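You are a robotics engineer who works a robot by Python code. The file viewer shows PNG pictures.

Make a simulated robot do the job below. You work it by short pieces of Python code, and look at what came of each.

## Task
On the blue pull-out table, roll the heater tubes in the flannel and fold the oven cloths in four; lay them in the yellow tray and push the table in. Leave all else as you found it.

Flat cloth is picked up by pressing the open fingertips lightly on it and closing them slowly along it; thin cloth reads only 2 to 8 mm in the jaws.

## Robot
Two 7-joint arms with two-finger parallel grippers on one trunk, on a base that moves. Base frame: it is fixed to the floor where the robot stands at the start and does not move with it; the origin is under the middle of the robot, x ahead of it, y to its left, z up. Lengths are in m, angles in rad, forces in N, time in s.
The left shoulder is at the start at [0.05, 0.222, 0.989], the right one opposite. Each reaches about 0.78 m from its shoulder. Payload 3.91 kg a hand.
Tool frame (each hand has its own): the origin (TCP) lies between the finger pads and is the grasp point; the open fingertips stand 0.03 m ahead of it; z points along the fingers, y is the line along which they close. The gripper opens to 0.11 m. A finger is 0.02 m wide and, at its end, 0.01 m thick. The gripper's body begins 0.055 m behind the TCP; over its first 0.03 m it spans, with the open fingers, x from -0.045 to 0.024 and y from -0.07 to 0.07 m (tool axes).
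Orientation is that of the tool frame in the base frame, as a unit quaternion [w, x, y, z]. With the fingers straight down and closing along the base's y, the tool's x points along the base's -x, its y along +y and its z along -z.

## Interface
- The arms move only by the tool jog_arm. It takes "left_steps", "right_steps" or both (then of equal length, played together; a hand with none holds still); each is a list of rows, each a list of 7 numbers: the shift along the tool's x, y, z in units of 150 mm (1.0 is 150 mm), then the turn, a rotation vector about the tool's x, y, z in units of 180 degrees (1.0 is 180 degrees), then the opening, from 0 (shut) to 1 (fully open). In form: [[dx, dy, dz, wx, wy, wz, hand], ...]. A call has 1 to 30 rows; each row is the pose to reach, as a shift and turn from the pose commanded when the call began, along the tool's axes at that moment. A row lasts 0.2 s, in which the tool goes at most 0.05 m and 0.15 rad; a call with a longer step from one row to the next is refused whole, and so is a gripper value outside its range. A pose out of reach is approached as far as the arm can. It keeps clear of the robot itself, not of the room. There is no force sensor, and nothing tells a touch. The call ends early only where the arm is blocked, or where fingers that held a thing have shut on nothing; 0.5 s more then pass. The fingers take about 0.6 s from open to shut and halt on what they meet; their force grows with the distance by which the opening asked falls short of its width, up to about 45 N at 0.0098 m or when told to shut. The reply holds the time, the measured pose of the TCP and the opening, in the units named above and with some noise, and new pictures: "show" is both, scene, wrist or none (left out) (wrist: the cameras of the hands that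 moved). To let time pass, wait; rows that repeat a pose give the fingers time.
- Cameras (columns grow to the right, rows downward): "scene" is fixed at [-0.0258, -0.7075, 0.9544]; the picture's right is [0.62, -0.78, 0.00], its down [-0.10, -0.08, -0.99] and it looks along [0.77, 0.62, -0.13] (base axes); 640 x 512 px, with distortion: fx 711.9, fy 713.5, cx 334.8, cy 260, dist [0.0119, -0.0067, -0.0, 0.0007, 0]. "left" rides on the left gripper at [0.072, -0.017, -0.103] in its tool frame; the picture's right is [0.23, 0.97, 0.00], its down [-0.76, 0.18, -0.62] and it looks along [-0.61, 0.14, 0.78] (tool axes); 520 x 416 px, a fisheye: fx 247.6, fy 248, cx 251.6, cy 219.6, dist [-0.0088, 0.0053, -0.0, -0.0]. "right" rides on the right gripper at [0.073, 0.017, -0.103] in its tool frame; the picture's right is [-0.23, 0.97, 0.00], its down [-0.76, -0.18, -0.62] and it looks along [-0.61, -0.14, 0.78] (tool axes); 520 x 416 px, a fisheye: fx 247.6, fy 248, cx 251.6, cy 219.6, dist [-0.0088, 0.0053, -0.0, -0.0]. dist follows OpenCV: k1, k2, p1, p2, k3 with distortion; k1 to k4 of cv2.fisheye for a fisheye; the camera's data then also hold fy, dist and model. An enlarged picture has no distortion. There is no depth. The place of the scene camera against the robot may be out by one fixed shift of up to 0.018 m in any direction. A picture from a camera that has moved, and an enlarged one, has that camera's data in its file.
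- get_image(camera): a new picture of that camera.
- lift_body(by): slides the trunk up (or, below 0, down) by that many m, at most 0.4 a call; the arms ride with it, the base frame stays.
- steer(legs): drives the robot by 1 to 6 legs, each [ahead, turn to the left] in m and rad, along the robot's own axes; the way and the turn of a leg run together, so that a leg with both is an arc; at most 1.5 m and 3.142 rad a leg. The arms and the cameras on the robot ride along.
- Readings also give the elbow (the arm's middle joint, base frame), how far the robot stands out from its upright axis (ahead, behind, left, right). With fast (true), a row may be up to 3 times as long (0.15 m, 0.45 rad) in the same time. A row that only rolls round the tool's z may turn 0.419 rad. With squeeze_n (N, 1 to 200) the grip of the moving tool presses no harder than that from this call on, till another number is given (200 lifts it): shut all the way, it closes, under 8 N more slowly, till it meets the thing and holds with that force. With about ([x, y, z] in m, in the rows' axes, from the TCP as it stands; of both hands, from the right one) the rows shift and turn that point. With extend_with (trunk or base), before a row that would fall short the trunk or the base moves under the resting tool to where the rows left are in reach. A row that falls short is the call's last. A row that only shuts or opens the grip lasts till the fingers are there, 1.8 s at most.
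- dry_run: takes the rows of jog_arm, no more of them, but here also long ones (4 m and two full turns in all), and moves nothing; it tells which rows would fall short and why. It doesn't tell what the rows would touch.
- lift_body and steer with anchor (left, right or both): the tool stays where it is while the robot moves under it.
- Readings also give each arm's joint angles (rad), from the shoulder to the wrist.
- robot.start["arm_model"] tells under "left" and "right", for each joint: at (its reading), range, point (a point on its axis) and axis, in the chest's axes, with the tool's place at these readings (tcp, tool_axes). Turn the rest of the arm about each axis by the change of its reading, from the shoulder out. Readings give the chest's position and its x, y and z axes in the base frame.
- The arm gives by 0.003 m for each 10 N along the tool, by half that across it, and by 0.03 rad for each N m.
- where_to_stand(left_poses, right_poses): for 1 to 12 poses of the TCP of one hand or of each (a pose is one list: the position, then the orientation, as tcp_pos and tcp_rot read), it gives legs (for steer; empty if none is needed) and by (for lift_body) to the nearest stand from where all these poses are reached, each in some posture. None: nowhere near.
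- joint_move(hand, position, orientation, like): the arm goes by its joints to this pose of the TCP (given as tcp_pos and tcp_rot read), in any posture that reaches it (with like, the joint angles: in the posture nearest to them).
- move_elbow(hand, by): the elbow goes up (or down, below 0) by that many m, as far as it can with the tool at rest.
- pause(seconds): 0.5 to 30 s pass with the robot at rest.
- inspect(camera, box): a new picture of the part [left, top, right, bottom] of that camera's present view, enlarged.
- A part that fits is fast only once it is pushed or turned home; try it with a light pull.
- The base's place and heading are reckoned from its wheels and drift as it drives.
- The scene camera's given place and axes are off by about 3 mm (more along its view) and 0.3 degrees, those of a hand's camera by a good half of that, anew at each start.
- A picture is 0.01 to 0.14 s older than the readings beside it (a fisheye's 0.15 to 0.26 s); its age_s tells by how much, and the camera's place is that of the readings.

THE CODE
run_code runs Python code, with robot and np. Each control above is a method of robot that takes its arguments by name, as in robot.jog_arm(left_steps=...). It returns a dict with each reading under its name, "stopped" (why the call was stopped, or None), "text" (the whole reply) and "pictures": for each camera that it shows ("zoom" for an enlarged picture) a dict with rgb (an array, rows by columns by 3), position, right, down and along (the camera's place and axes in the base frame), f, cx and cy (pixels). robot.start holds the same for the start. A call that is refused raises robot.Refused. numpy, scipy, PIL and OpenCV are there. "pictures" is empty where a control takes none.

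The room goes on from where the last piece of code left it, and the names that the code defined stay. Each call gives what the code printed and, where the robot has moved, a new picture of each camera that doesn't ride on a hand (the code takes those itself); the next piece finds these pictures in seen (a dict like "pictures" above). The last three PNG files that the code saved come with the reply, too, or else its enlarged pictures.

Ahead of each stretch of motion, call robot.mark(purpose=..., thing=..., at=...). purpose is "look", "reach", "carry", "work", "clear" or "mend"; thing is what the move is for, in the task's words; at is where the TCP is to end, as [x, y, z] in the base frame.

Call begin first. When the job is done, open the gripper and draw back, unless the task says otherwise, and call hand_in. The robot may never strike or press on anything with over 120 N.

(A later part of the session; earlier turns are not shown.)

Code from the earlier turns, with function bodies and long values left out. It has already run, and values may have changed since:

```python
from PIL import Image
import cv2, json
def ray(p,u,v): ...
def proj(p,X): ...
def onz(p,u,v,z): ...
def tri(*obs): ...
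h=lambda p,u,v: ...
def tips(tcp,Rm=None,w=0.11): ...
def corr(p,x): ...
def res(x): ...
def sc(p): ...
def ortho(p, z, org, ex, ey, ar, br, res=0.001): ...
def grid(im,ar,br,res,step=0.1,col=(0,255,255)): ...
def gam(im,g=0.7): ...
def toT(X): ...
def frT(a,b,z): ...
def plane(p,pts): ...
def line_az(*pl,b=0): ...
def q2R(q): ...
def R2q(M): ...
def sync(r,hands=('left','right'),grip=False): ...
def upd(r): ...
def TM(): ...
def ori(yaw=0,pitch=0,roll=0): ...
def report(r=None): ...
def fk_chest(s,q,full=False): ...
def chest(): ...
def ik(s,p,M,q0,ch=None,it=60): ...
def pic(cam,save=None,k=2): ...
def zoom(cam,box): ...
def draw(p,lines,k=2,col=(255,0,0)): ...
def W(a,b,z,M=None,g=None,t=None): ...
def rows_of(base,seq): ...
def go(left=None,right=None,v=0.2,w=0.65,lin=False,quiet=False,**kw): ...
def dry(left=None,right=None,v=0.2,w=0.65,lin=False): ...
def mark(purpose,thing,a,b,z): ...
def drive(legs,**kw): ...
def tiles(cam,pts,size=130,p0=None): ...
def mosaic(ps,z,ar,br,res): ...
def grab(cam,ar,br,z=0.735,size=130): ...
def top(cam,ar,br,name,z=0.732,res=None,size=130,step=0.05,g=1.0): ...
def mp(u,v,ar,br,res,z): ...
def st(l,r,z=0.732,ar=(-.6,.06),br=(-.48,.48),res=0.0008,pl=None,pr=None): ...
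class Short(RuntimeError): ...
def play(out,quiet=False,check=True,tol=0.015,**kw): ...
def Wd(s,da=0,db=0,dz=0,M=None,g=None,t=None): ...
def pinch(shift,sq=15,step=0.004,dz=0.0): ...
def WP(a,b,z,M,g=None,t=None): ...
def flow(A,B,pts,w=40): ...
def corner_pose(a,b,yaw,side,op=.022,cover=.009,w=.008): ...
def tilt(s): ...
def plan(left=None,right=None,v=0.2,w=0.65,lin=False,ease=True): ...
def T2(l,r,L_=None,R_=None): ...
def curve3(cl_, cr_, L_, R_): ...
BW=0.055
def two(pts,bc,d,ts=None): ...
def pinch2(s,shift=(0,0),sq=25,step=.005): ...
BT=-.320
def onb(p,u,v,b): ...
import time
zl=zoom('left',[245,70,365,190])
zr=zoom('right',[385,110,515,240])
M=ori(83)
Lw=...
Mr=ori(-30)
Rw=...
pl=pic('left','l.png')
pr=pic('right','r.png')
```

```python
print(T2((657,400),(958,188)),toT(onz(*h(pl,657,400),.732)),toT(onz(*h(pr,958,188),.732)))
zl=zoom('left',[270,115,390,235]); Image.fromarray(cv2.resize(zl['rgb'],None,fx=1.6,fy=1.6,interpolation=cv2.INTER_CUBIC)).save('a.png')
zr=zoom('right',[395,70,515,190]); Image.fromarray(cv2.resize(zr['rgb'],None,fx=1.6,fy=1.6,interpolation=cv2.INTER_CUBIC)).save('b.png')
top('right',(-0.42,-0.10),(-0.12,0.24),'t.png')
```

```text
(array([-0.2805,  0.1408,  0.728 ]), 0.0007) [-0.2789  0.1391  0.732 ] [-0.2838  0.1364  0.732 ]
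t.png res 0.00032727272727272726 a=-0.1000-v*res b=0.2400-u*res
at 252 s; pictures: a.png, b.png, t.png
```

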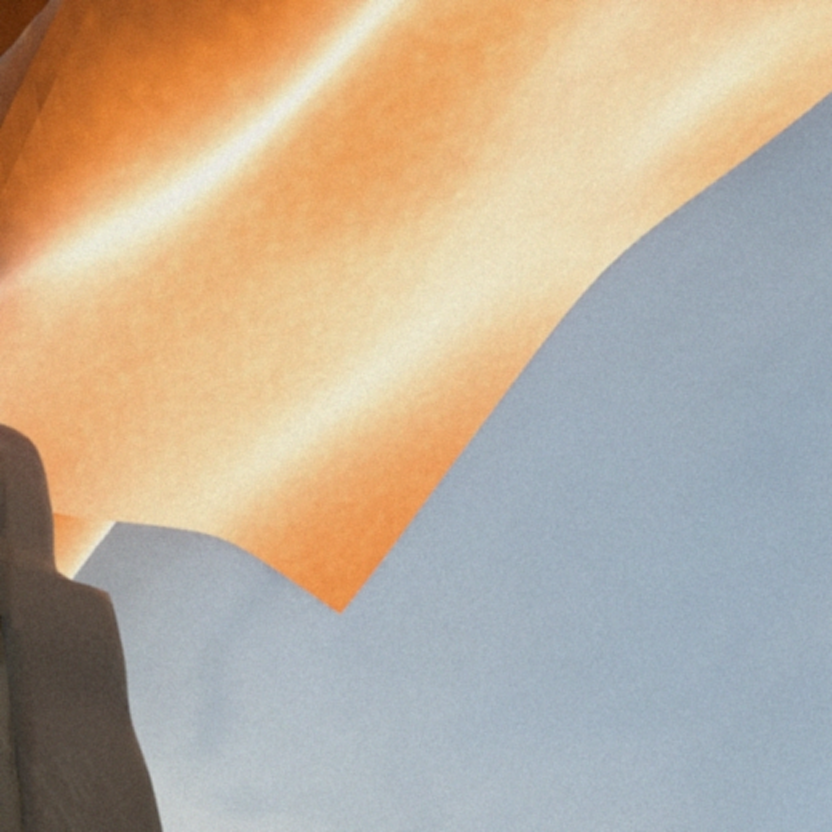

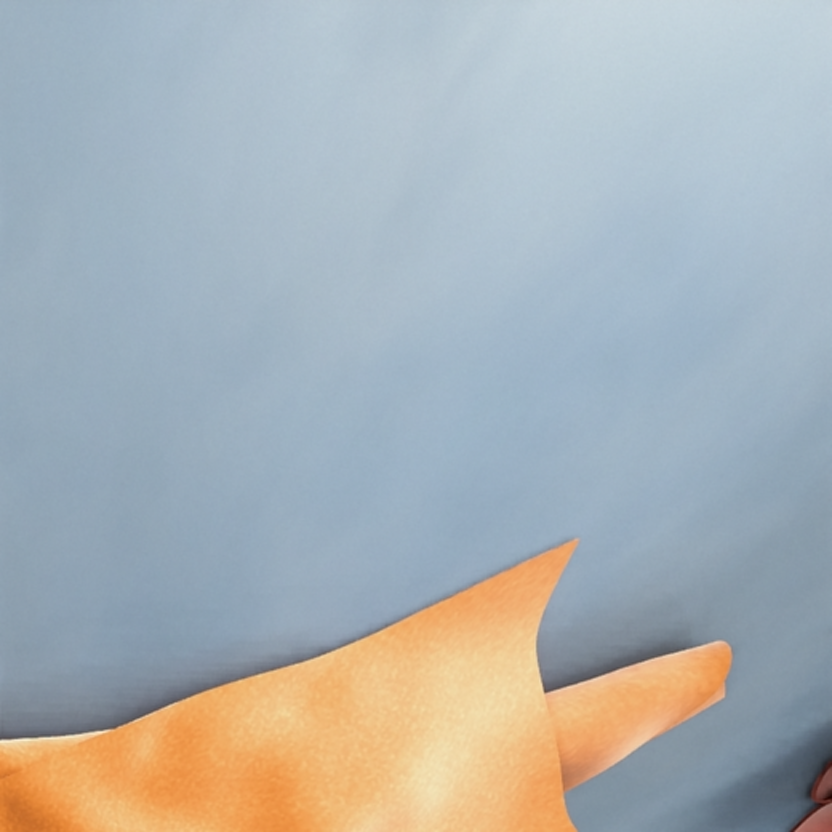

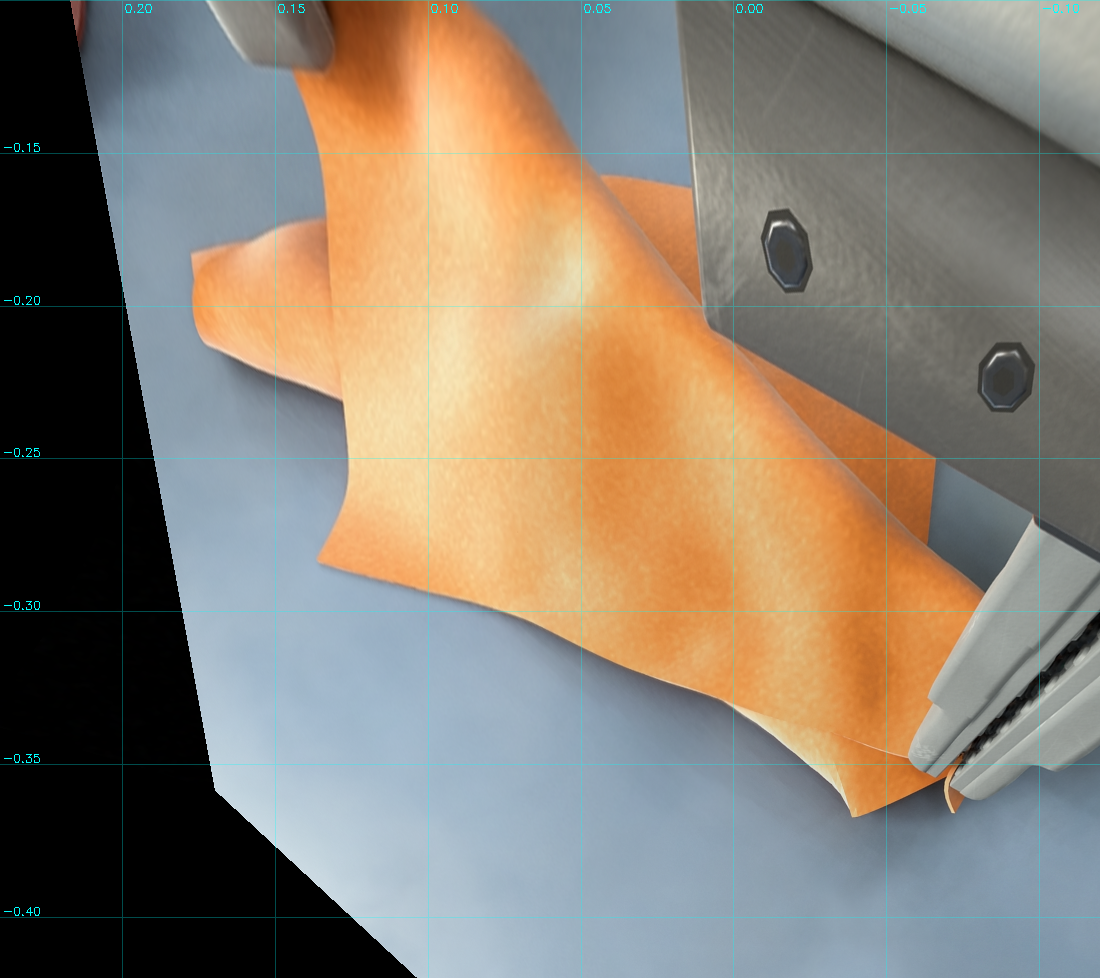

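```python
mark('clear','orange oven cloth',-.197,.096,.79)
go(left=[W(-.197,.095,.79,M,0,t=.4),W(-.197,.095,.792,M,.03,t=.4)],quiet=True)
c,u=corner_pose(-0.2815,0.138,-18,-1,op=.040,cover=.010,w=.009); print(c,u)
mark('reach','orange oven cloth',c[0],c[1],.80)
go(left=[W(-.202,.112,.83,ori(62),.04),W(-.225,.125,.83,ori(15),.04),W(c[0],c[1]+.004,.80,ori(-18),.04)],v=.15)
time.sleep(.3)
pl=pic('left','l.png'); pr=pic('right','r.png')
top('left',(-0.36,-0.20),(0.02,0.20),'t.png',step=.02)
```

```text
[-0.2822  0.1067] [-0.309  -0.9511]
left T [-0.2807  0.1103  0.8002] err [ 0.0015 -0.0004  0.0002] rot err 0.009 w 0.0405 q [1.684, 0.272, -1.738, 1.415, -1.45, 1.459, -2.33] elb [-0.423  0.358  1.021]
right T [-0.3578 -0.0603  0.7942] err [ 0.0002 -0.0003 -0.0008] rot err 0.005 w 0.0024 q [1.578, 0.707, -1.606, 1.936, 1.564, -1.539, 1.752] elb [-0.473 -0.325  0.993]
base [-0.7624  0.0751  0.    ] 0.02 chest [-0.2471, 0.0272, 0.9917] clock 257.0 stopped None
t.png res 0.00016363636363636366 a=-0.2000-v*res b=0.2000-u*res
at 257 s; pictures: scene, l.png, r.png, t.png
```

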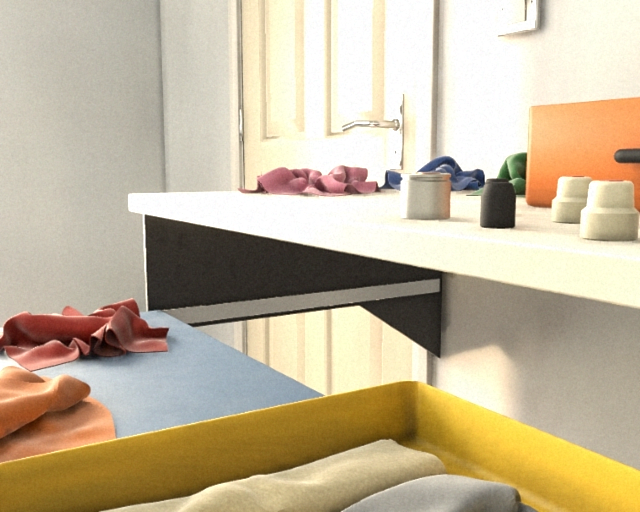

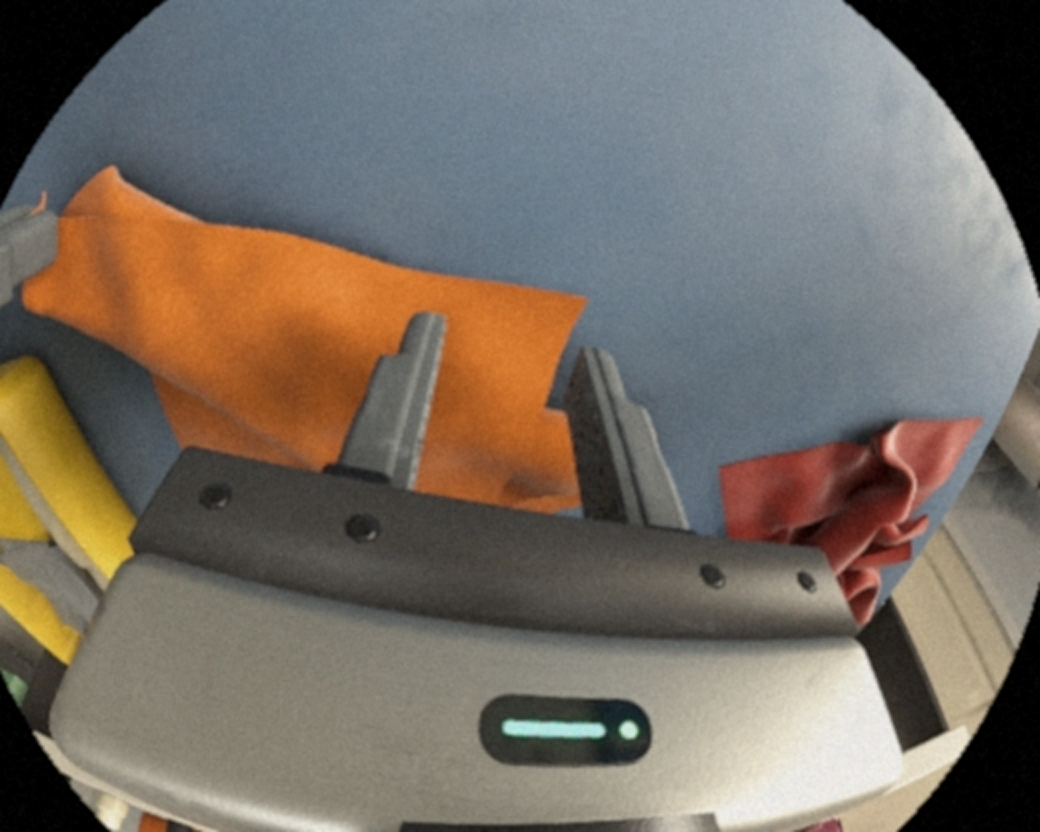

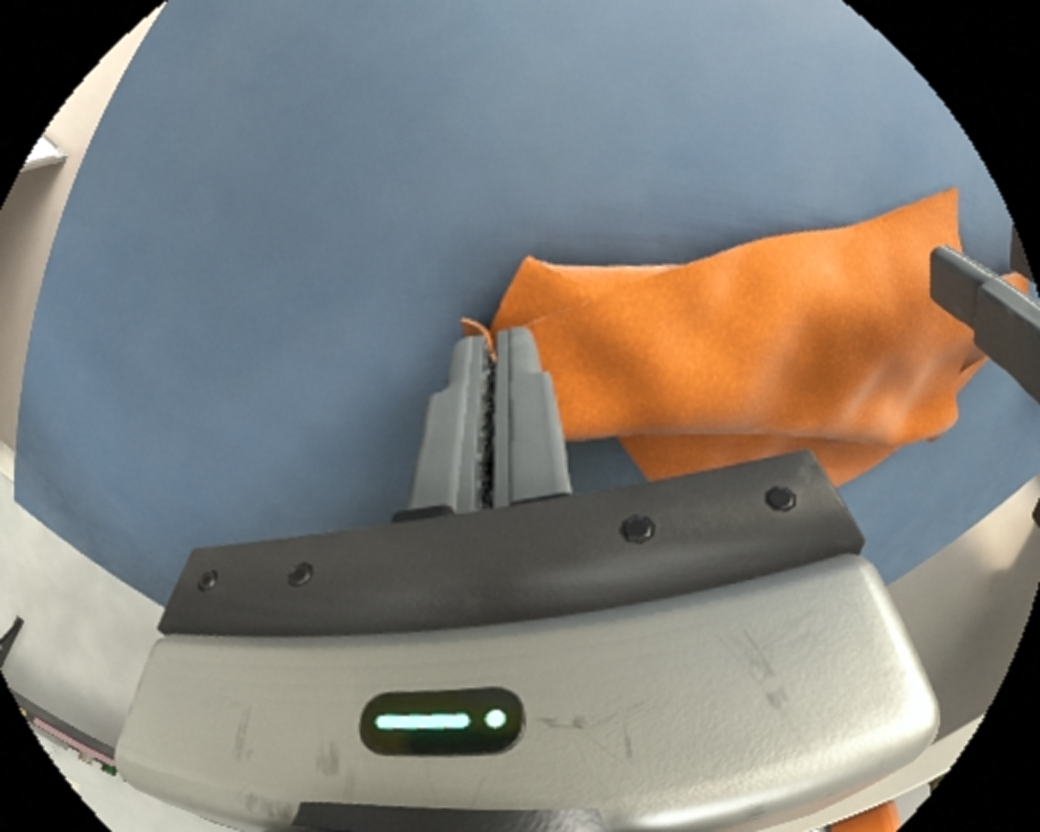

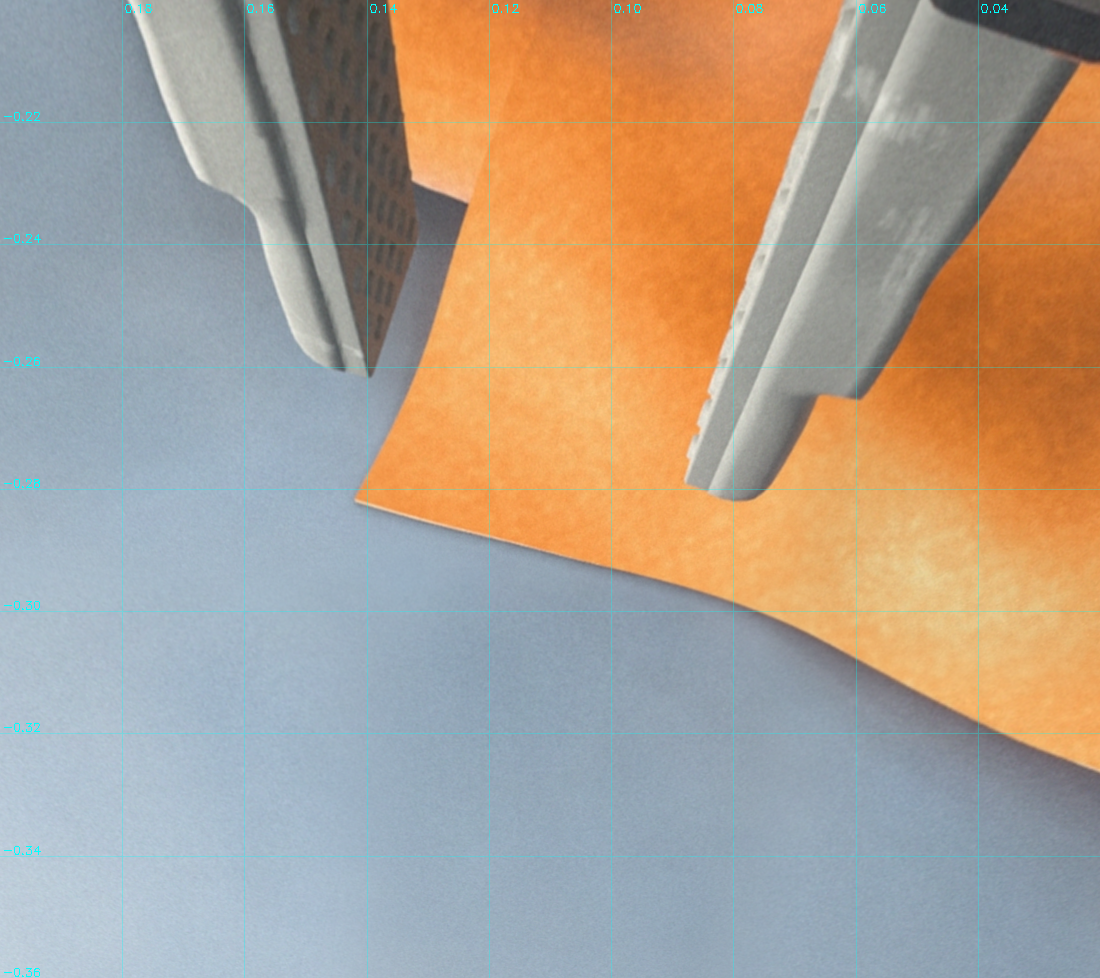

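```python
c,u=corner_pose(-0.282,0.142,-16,-1,op=.040,cover=.008,w=.009); c=c-np.array([.0015,0]); print(c,u)
M=ori(-16)
mark('reach','orange oven cloth',c[0],c[1],.759)
go(left=[W(c[0],c[1],.772,M,.04,t=.4),W(c[0],c[1],.759,M,.04,t=.4)],quiet=True)
mark('work','orange oven cloth',c[0],c[1],.759)
pinch2('left',shift=u*.005,sq=20,step=.0065)
time.sleep(.3)
zl=zoom('left',[180,110,340,270]); Image.fromarray(cv2.resize(zl['rgb'],None,fx=1.6,fy=1.6,interpolation=cv2.INTER_CUBIC)).save('a.png')
pl=pic('left','l.png')
print(robot.get_image(camera='left').get('left_gripper_width'))
```

```text
[-0.2826  0.1126] [-0.2756 -0.9613]
left width 0.0024 z 0.7616 clock 261.4
None
at 261 s; pictures: scene, a.png, l.png
```

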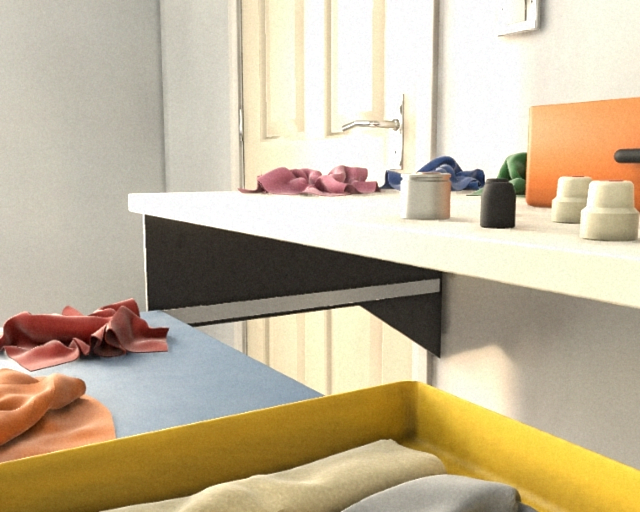

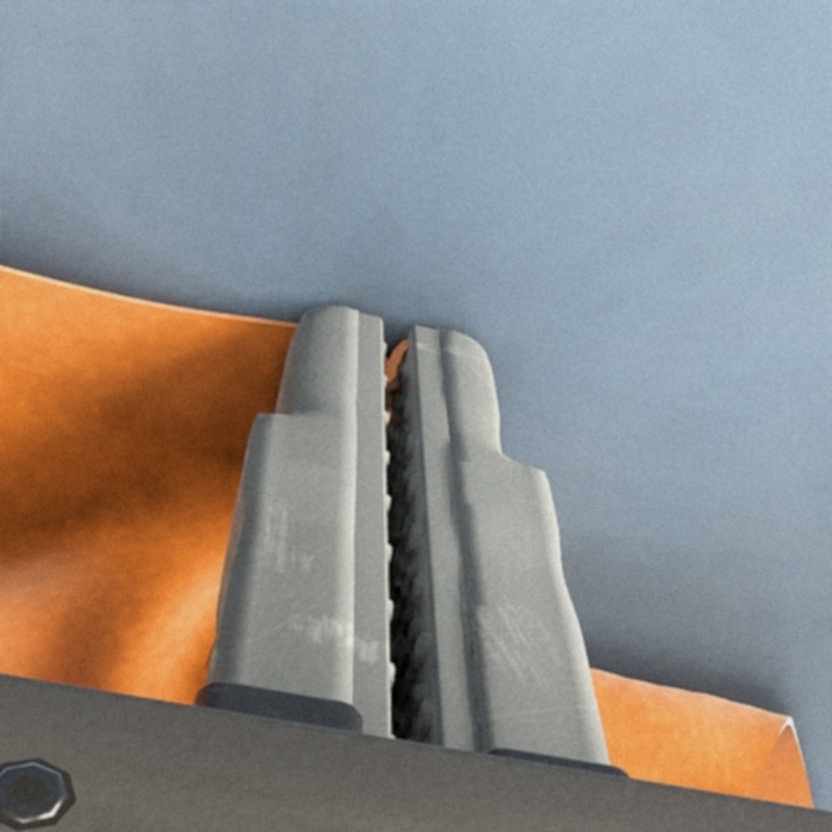

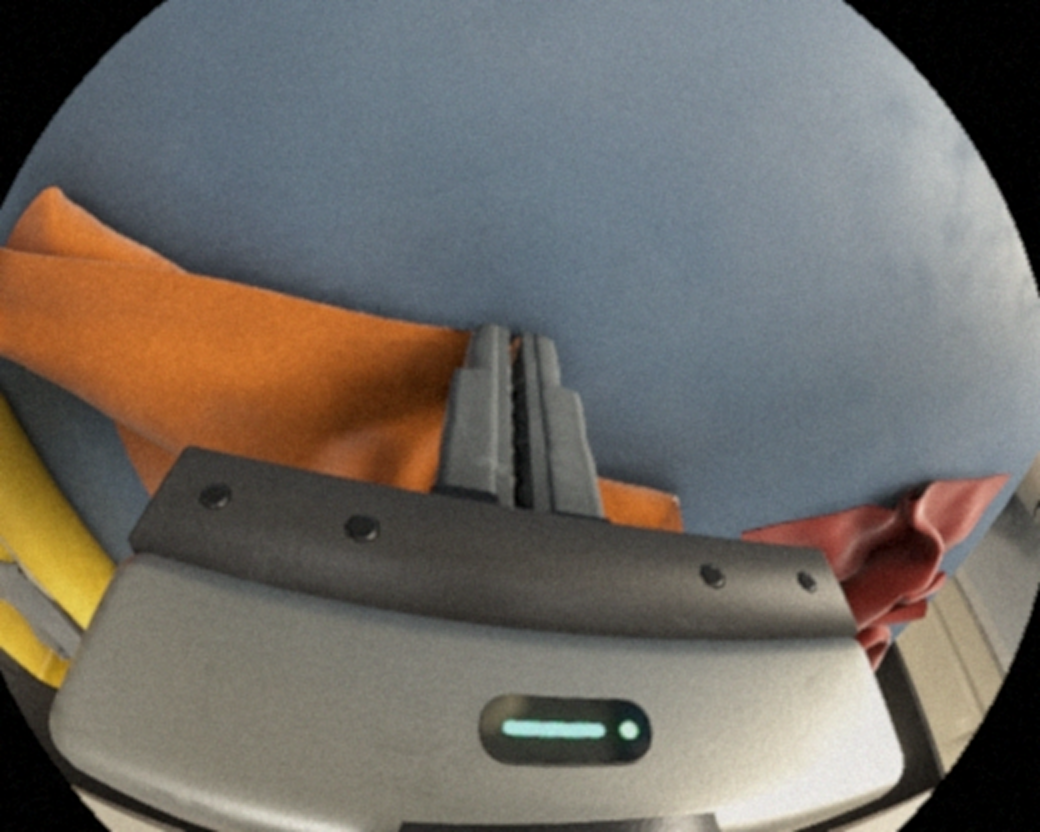

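```python
print(BW,BT)
D=.180
mark('work','orange oven cloth',-.425,BW-D/2,1.055)
Lw=[WP(-.305,.115,.775,ori(-12)),WP(-.35,.13,.87,ori(-5,3)),WP(-.40,BW+D/2,.97,ori(0,8)),WP(-.42,BW+D/2,1.026,ori(0,10))]
Rw=[WP(-.36,-.054,.79,ori(-22)),WP(-.375,-.047,.872,ori(-10,3)),WP(-.40,BW-D/2,.97,ori(0,8)),WP(-.42,BW-D/2,1.026,ori(0,10))]
for x,y,t in zip(Lw,Rw,[.6,.8,.8,.6]): x['t']=t; y['t']=t
go(left=Lw,right=Rw,squeeze_n=20)
time.sleep(.5)
pl=pic('left','l.png'); pr=pic('right','r.png')
```

```text
0.055 -0.32
left T [-0.4243  0.1438  1.0557] err [ 0.0009 -0.0012  0.0002] rot err 0.008 w 0.0024 q [2.234, 0.482, -1.436, 1.829, -1.056, 1.789, -1.71] elb [-0.5    0.418  1.162]
right T [-0.4256 -0.0351  1.0545] err [-0.0004 -0.0001 -0.001 ] rot err 0.003 w 0.0024 q [2.253, 0.618, -1.459, 1.895, 2.107, -1.806, 1.37] elb [-0.517 -0.304  1.154]
base [-0.7624  0.0751  0.    ] 0.02 chest [-0.2471, 0.0272, 0.9917] clock 264.9 stopped None
at 267 s; pictures: scene, l.png, r.png
```

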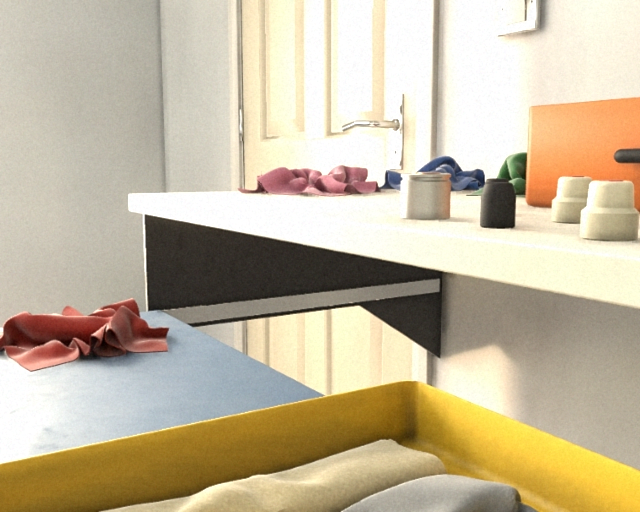

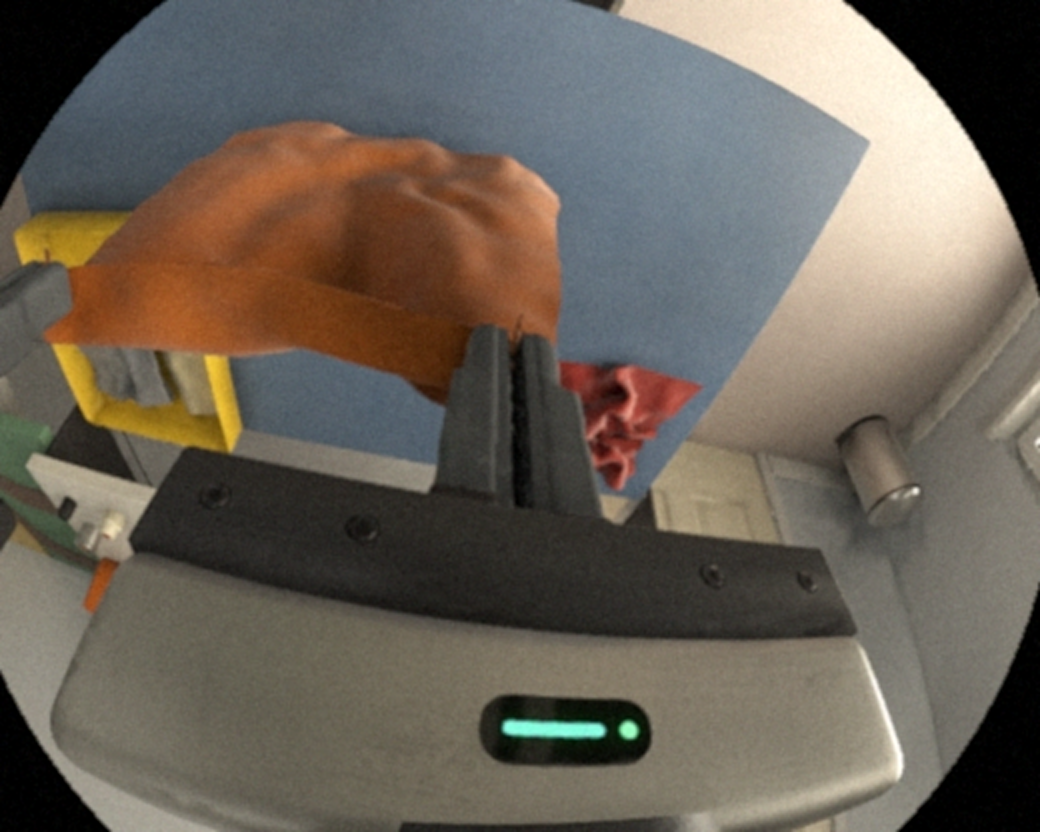

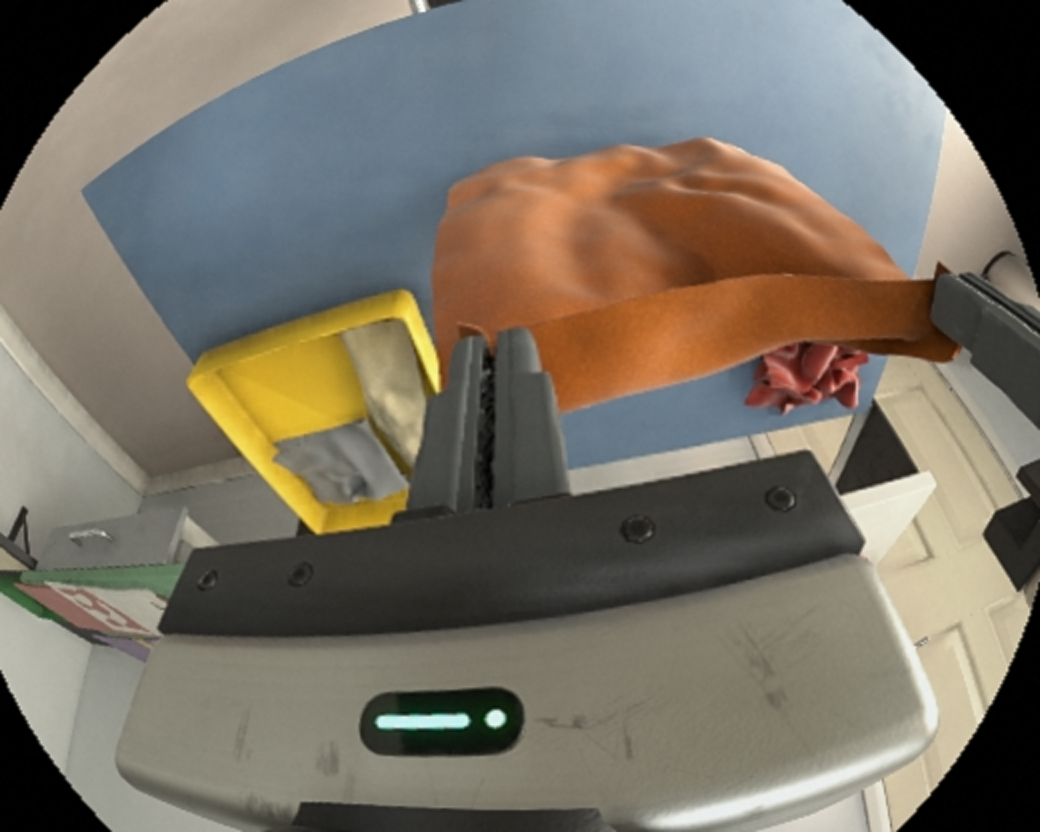

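```python
for l,r in (((305,122),(520,157)),((510,157),(705,139)),((430,142),(625,146)),((235,137),(455,187)),((558,200),(790,172))): print(T2(l,r))
zl=zoom('left',[90,20,300,180]); Image.fromarray(cv2.resize(zl['rgb'],None,fx=2,fy=2,interpolation=cv2.INTER_CUBIC)).save('a.png')
zr=zoom('right',[200,30,430,190]); Image.fromarray(cv2.resize(zr['rgb'],None,fx=2,fy=2,interpolation=cv2.INTER_CUBIC)).save('b.png')
```

```text
(array([-0.4141, -0.0155,  0.786 ]), 0.0015)
(array([-0.3966,  0.1407,  0.7442]), 0.0028)
(array([-0.3927,  0.0736,  0.7301]), 0.0023)
(array([-0.4073, -0.064 ,  0.8061]), 0.0001)
(array([-0.3959,  0.1752,  0.8266]), 0.0052)
at 268 s; pictures: a.png, b.png
```

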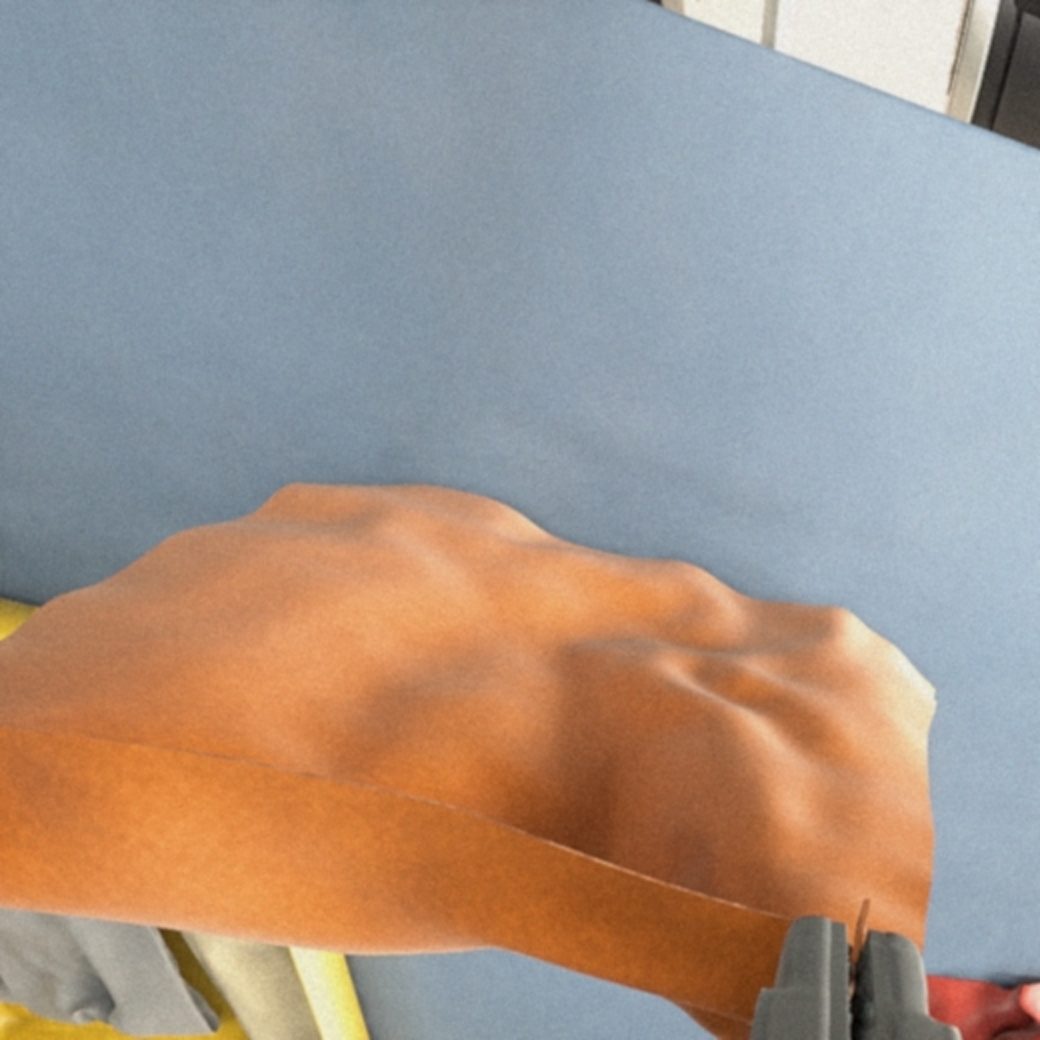

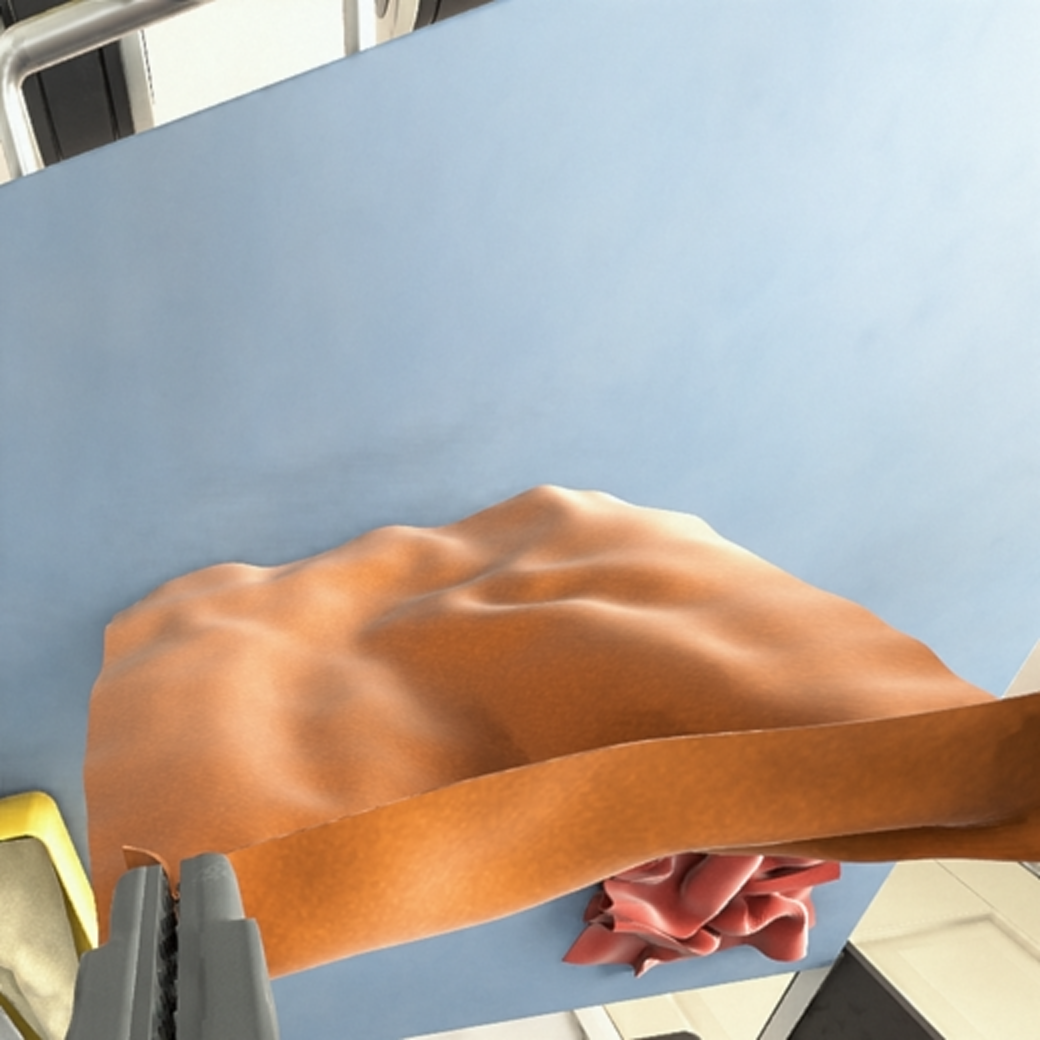

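```python
print(zl['rgb'].shape,zr['rgb'].shape)
for l,r in (((840,608),(545,487)),((680,562),(385,527)),((935,695),(700,517)),((295,484),(107,625)),((490,497),(235,563))): print(T2(l,r,zl,zr))
```

```text
(520, 520, 3) (520, 520, 3)
(array([-0.398 ,  0.1372,  0.7561]), 0.0005)
(array([-0.3974,  0.0664,  0.7504]), 0.0002)
(array([-0.3901,  0.1805,  0.8078]), 0.0023)
(array([-0.4   , -0.0697,  0.789 ]), 0.0002)
(array([-0.4054, -0.0065,  0.7669]), 0.0013)
at 268 s; pictures: none, as the robot has not moved
```

```python
mark('work','orange oven cloth',-.425,BW-D/2,1.09)
go(**two([(-.42,1.06,10)],BW,D,[.6]),squeeze_n=20)
time.sleep(.6)
zl=zoom('left',[90,20,300,180]); Image.fromarray(cv2.resize(zl['rgb'],None,fx=2,fy=2,interpolation=cv2.INTER_CUBIC)).save('a.png')
zr=zoom('right',[200,30,430,190]); Image.fromarray(cv2.resize(zr['rgb'],None,fx=2,fy=2,interpolation=cv2.INTER_CUBIC)).save('b.png')
```

```text
left T [-0.4252  0.1432  1.0891] err [ 0.     -0.0018 -0.0004] rot err 0.008 w 0.0024 q [2.335, 0.456, -1.475, 1.724, -0.983, 1.819, -1.777] elb [-0.516  0.41   1.184]
right T [-0.4258 -0.0353  1.0881] err [-0.0006 -0.0003 -0.0014] rot err 0.003 w 0.0024 q [2.354, 0.588, -1.501, 1.791, 2.173, -1.838, 1.307] elb [-0.53  -0.296  1.175]
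base [-0.7624  0.0751  0.    ] 0.02 chest [-0.247, 0.0272, 0.9913] clock 268.8 stopped None
at 269 s; pictures: scene, a.png, b.png
```

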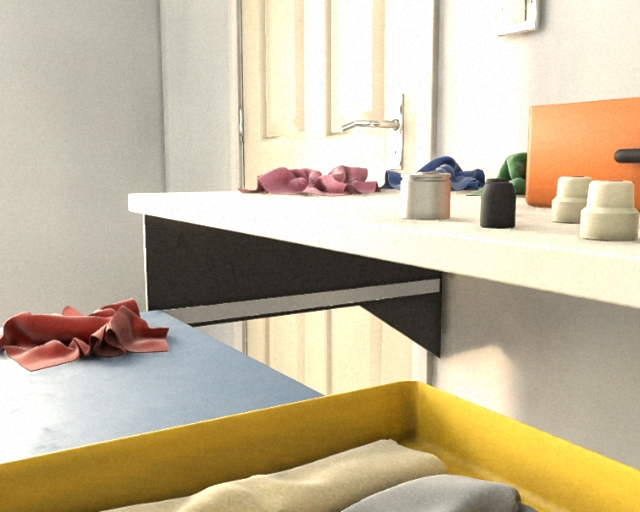

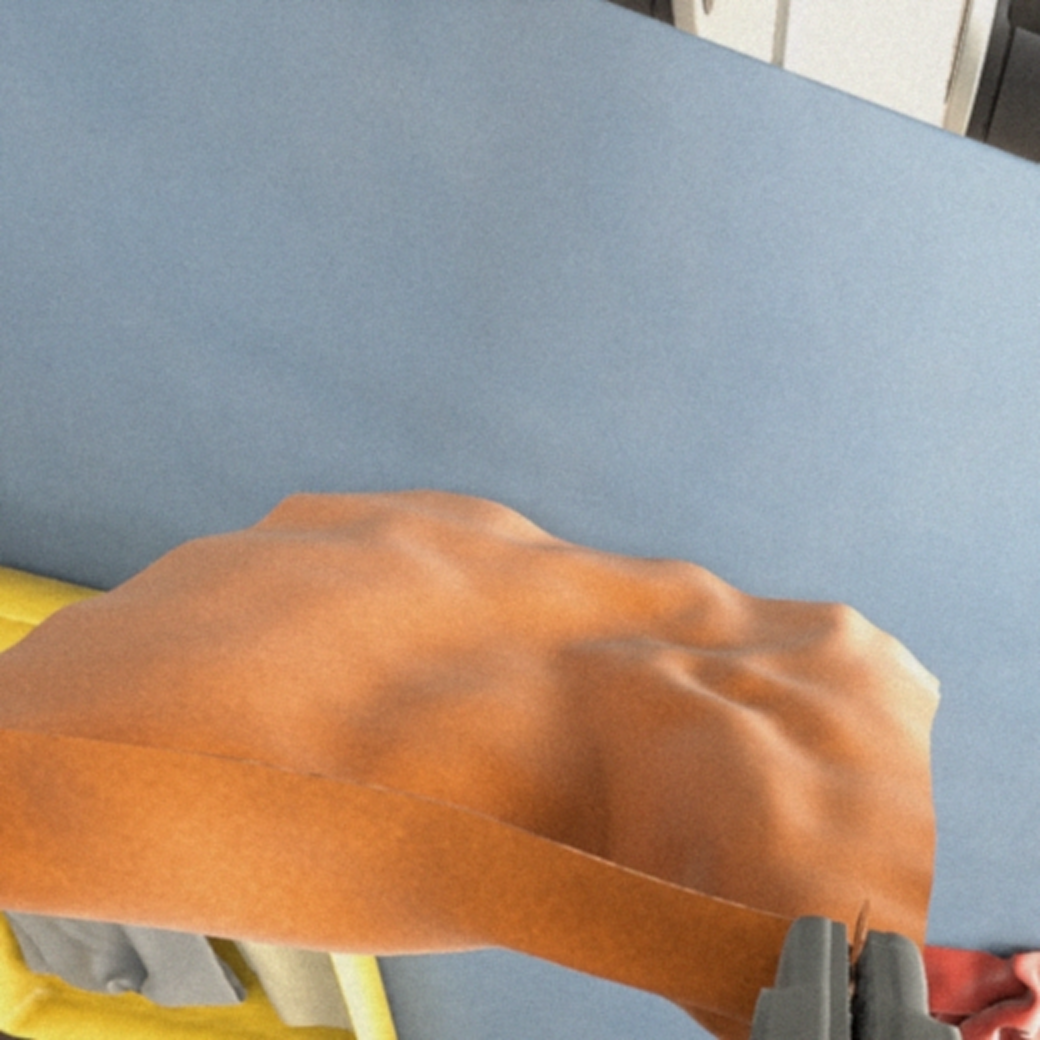

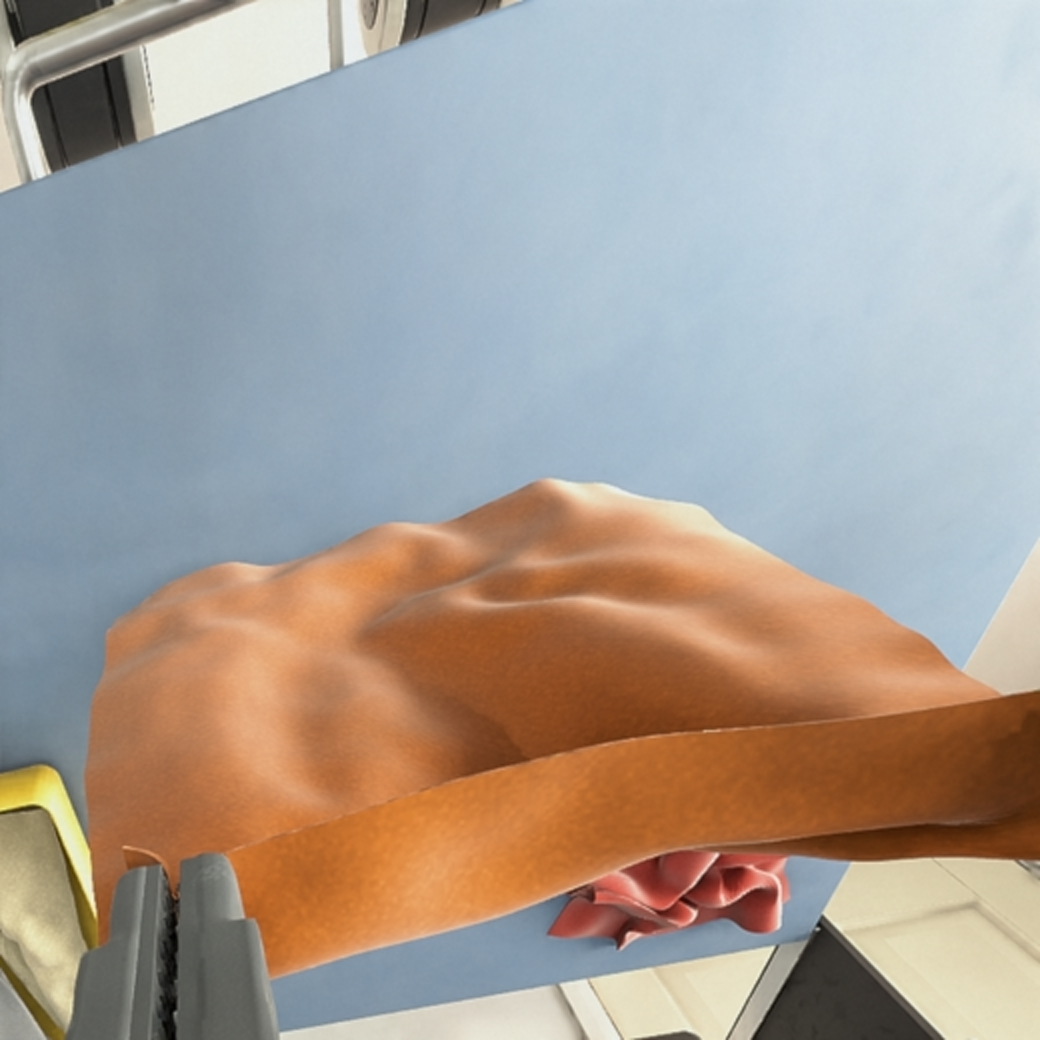

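```python
mark('work','orange oven cloth',-.258,BW-D/2,.892)
go(**two([(-.42,1.02,10),(-.417,0.996,10),(-.365,.968,10),(-.305,.925,8),(-.255,.862,5)],BW,D,[.4,.4,.6,.6,.8]),squeeze_n=20)
time.sleep(.4)
pl=pic('left','l.png'); pr=pic('right','r.png')
```

```text
left T [-0.2556  0.1447  0.8924] err [ 0.002  -0.0003  0.0005] rot err 0.008 w 0.0024 q [1.883, 0.344, -1.737, 1.393, -1.354, 1.524, -2.117] elb [-0.44   0.379  1.077]
right T [-0.2577 -0.0354  0.8908] err [-0.     -0.0004 -0.0011] rot err 0.006 w 0.0024 q [1.895, 0.469, -1.756, 1.475, 1.785, -1.513, 0.983] elb [-0.451 -0.265  1.076]
base [-0.7625  0.0751  0.    ] 0.02 chest [-0.247, 0.0272, 0.9914] clock 272.6 stopped None
at 273 s; pictures: scene, l.png, r.png
```

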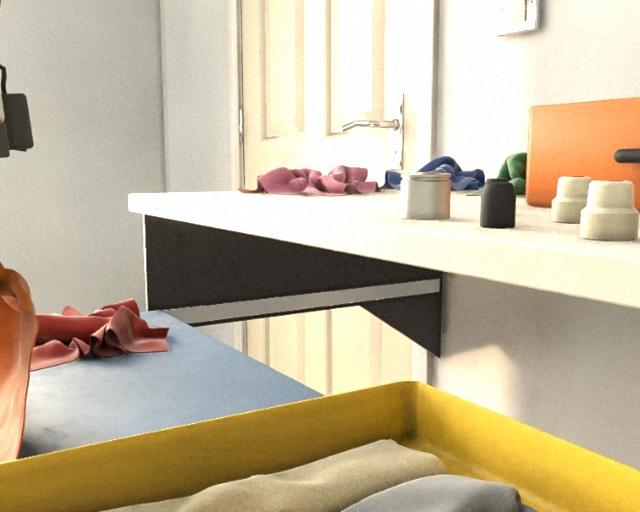

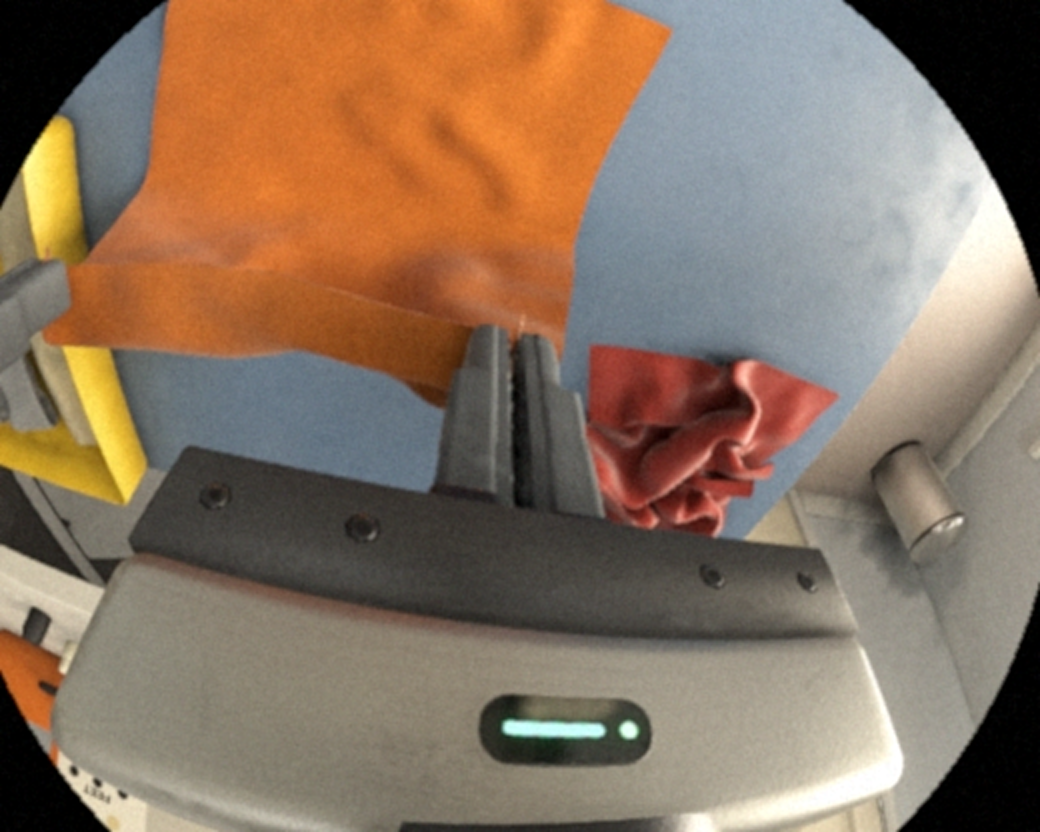

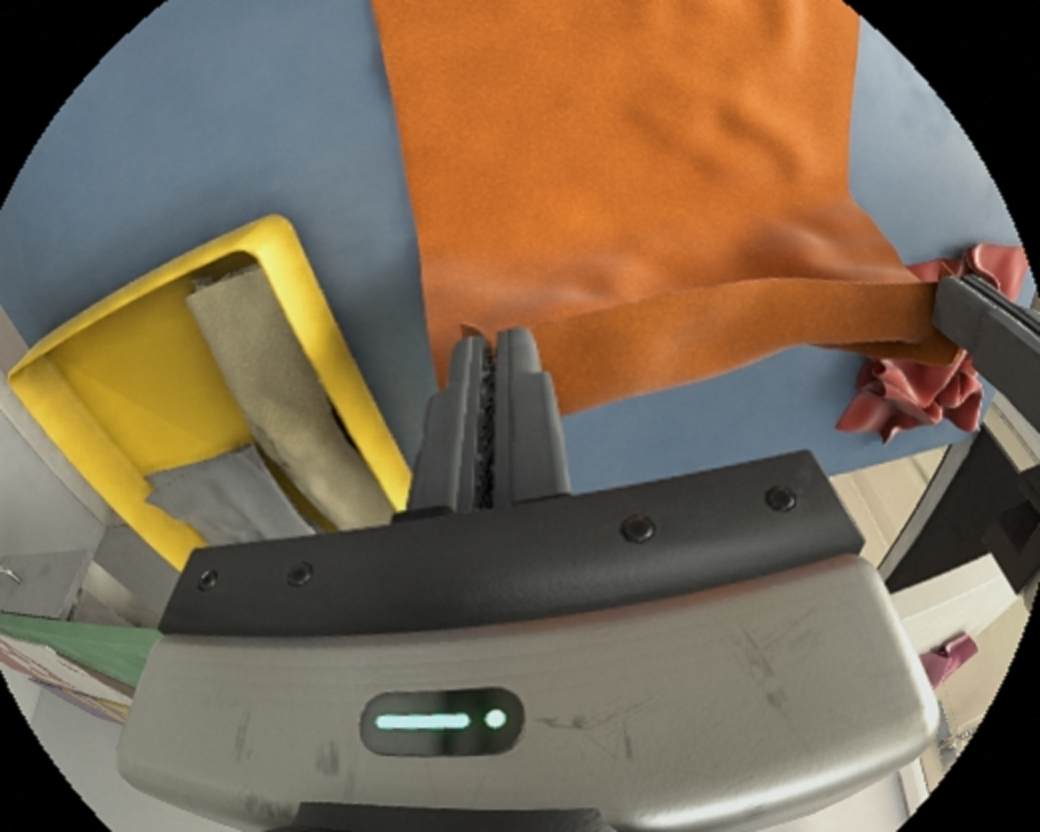

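```python
print(toT(onz(*h(pl,671,33),.732)))
mark('work','orange oven cloth',-.32,BW-D/2,.87)
go(**two([(-.29,.853,3),(-.32,.838,2)],BW,D,[.4,.4]),squeeze_n=20,quiet=True)
time.sleep(.3)
pl=pic('left','l.png'); pr=pic('right','r.png')
im=top([pl,pr],(-0.46,-0.16),(-0.14,0.24),'t.png',step=.02)
```

```text
[-0.3759  0.194   0.732 ]
t.png res 0.00034545454545454544 a=-0.1600-v*res b=0.2400-u*res
at 275 s; pictures: scene, l.png, r.png, t.png
```

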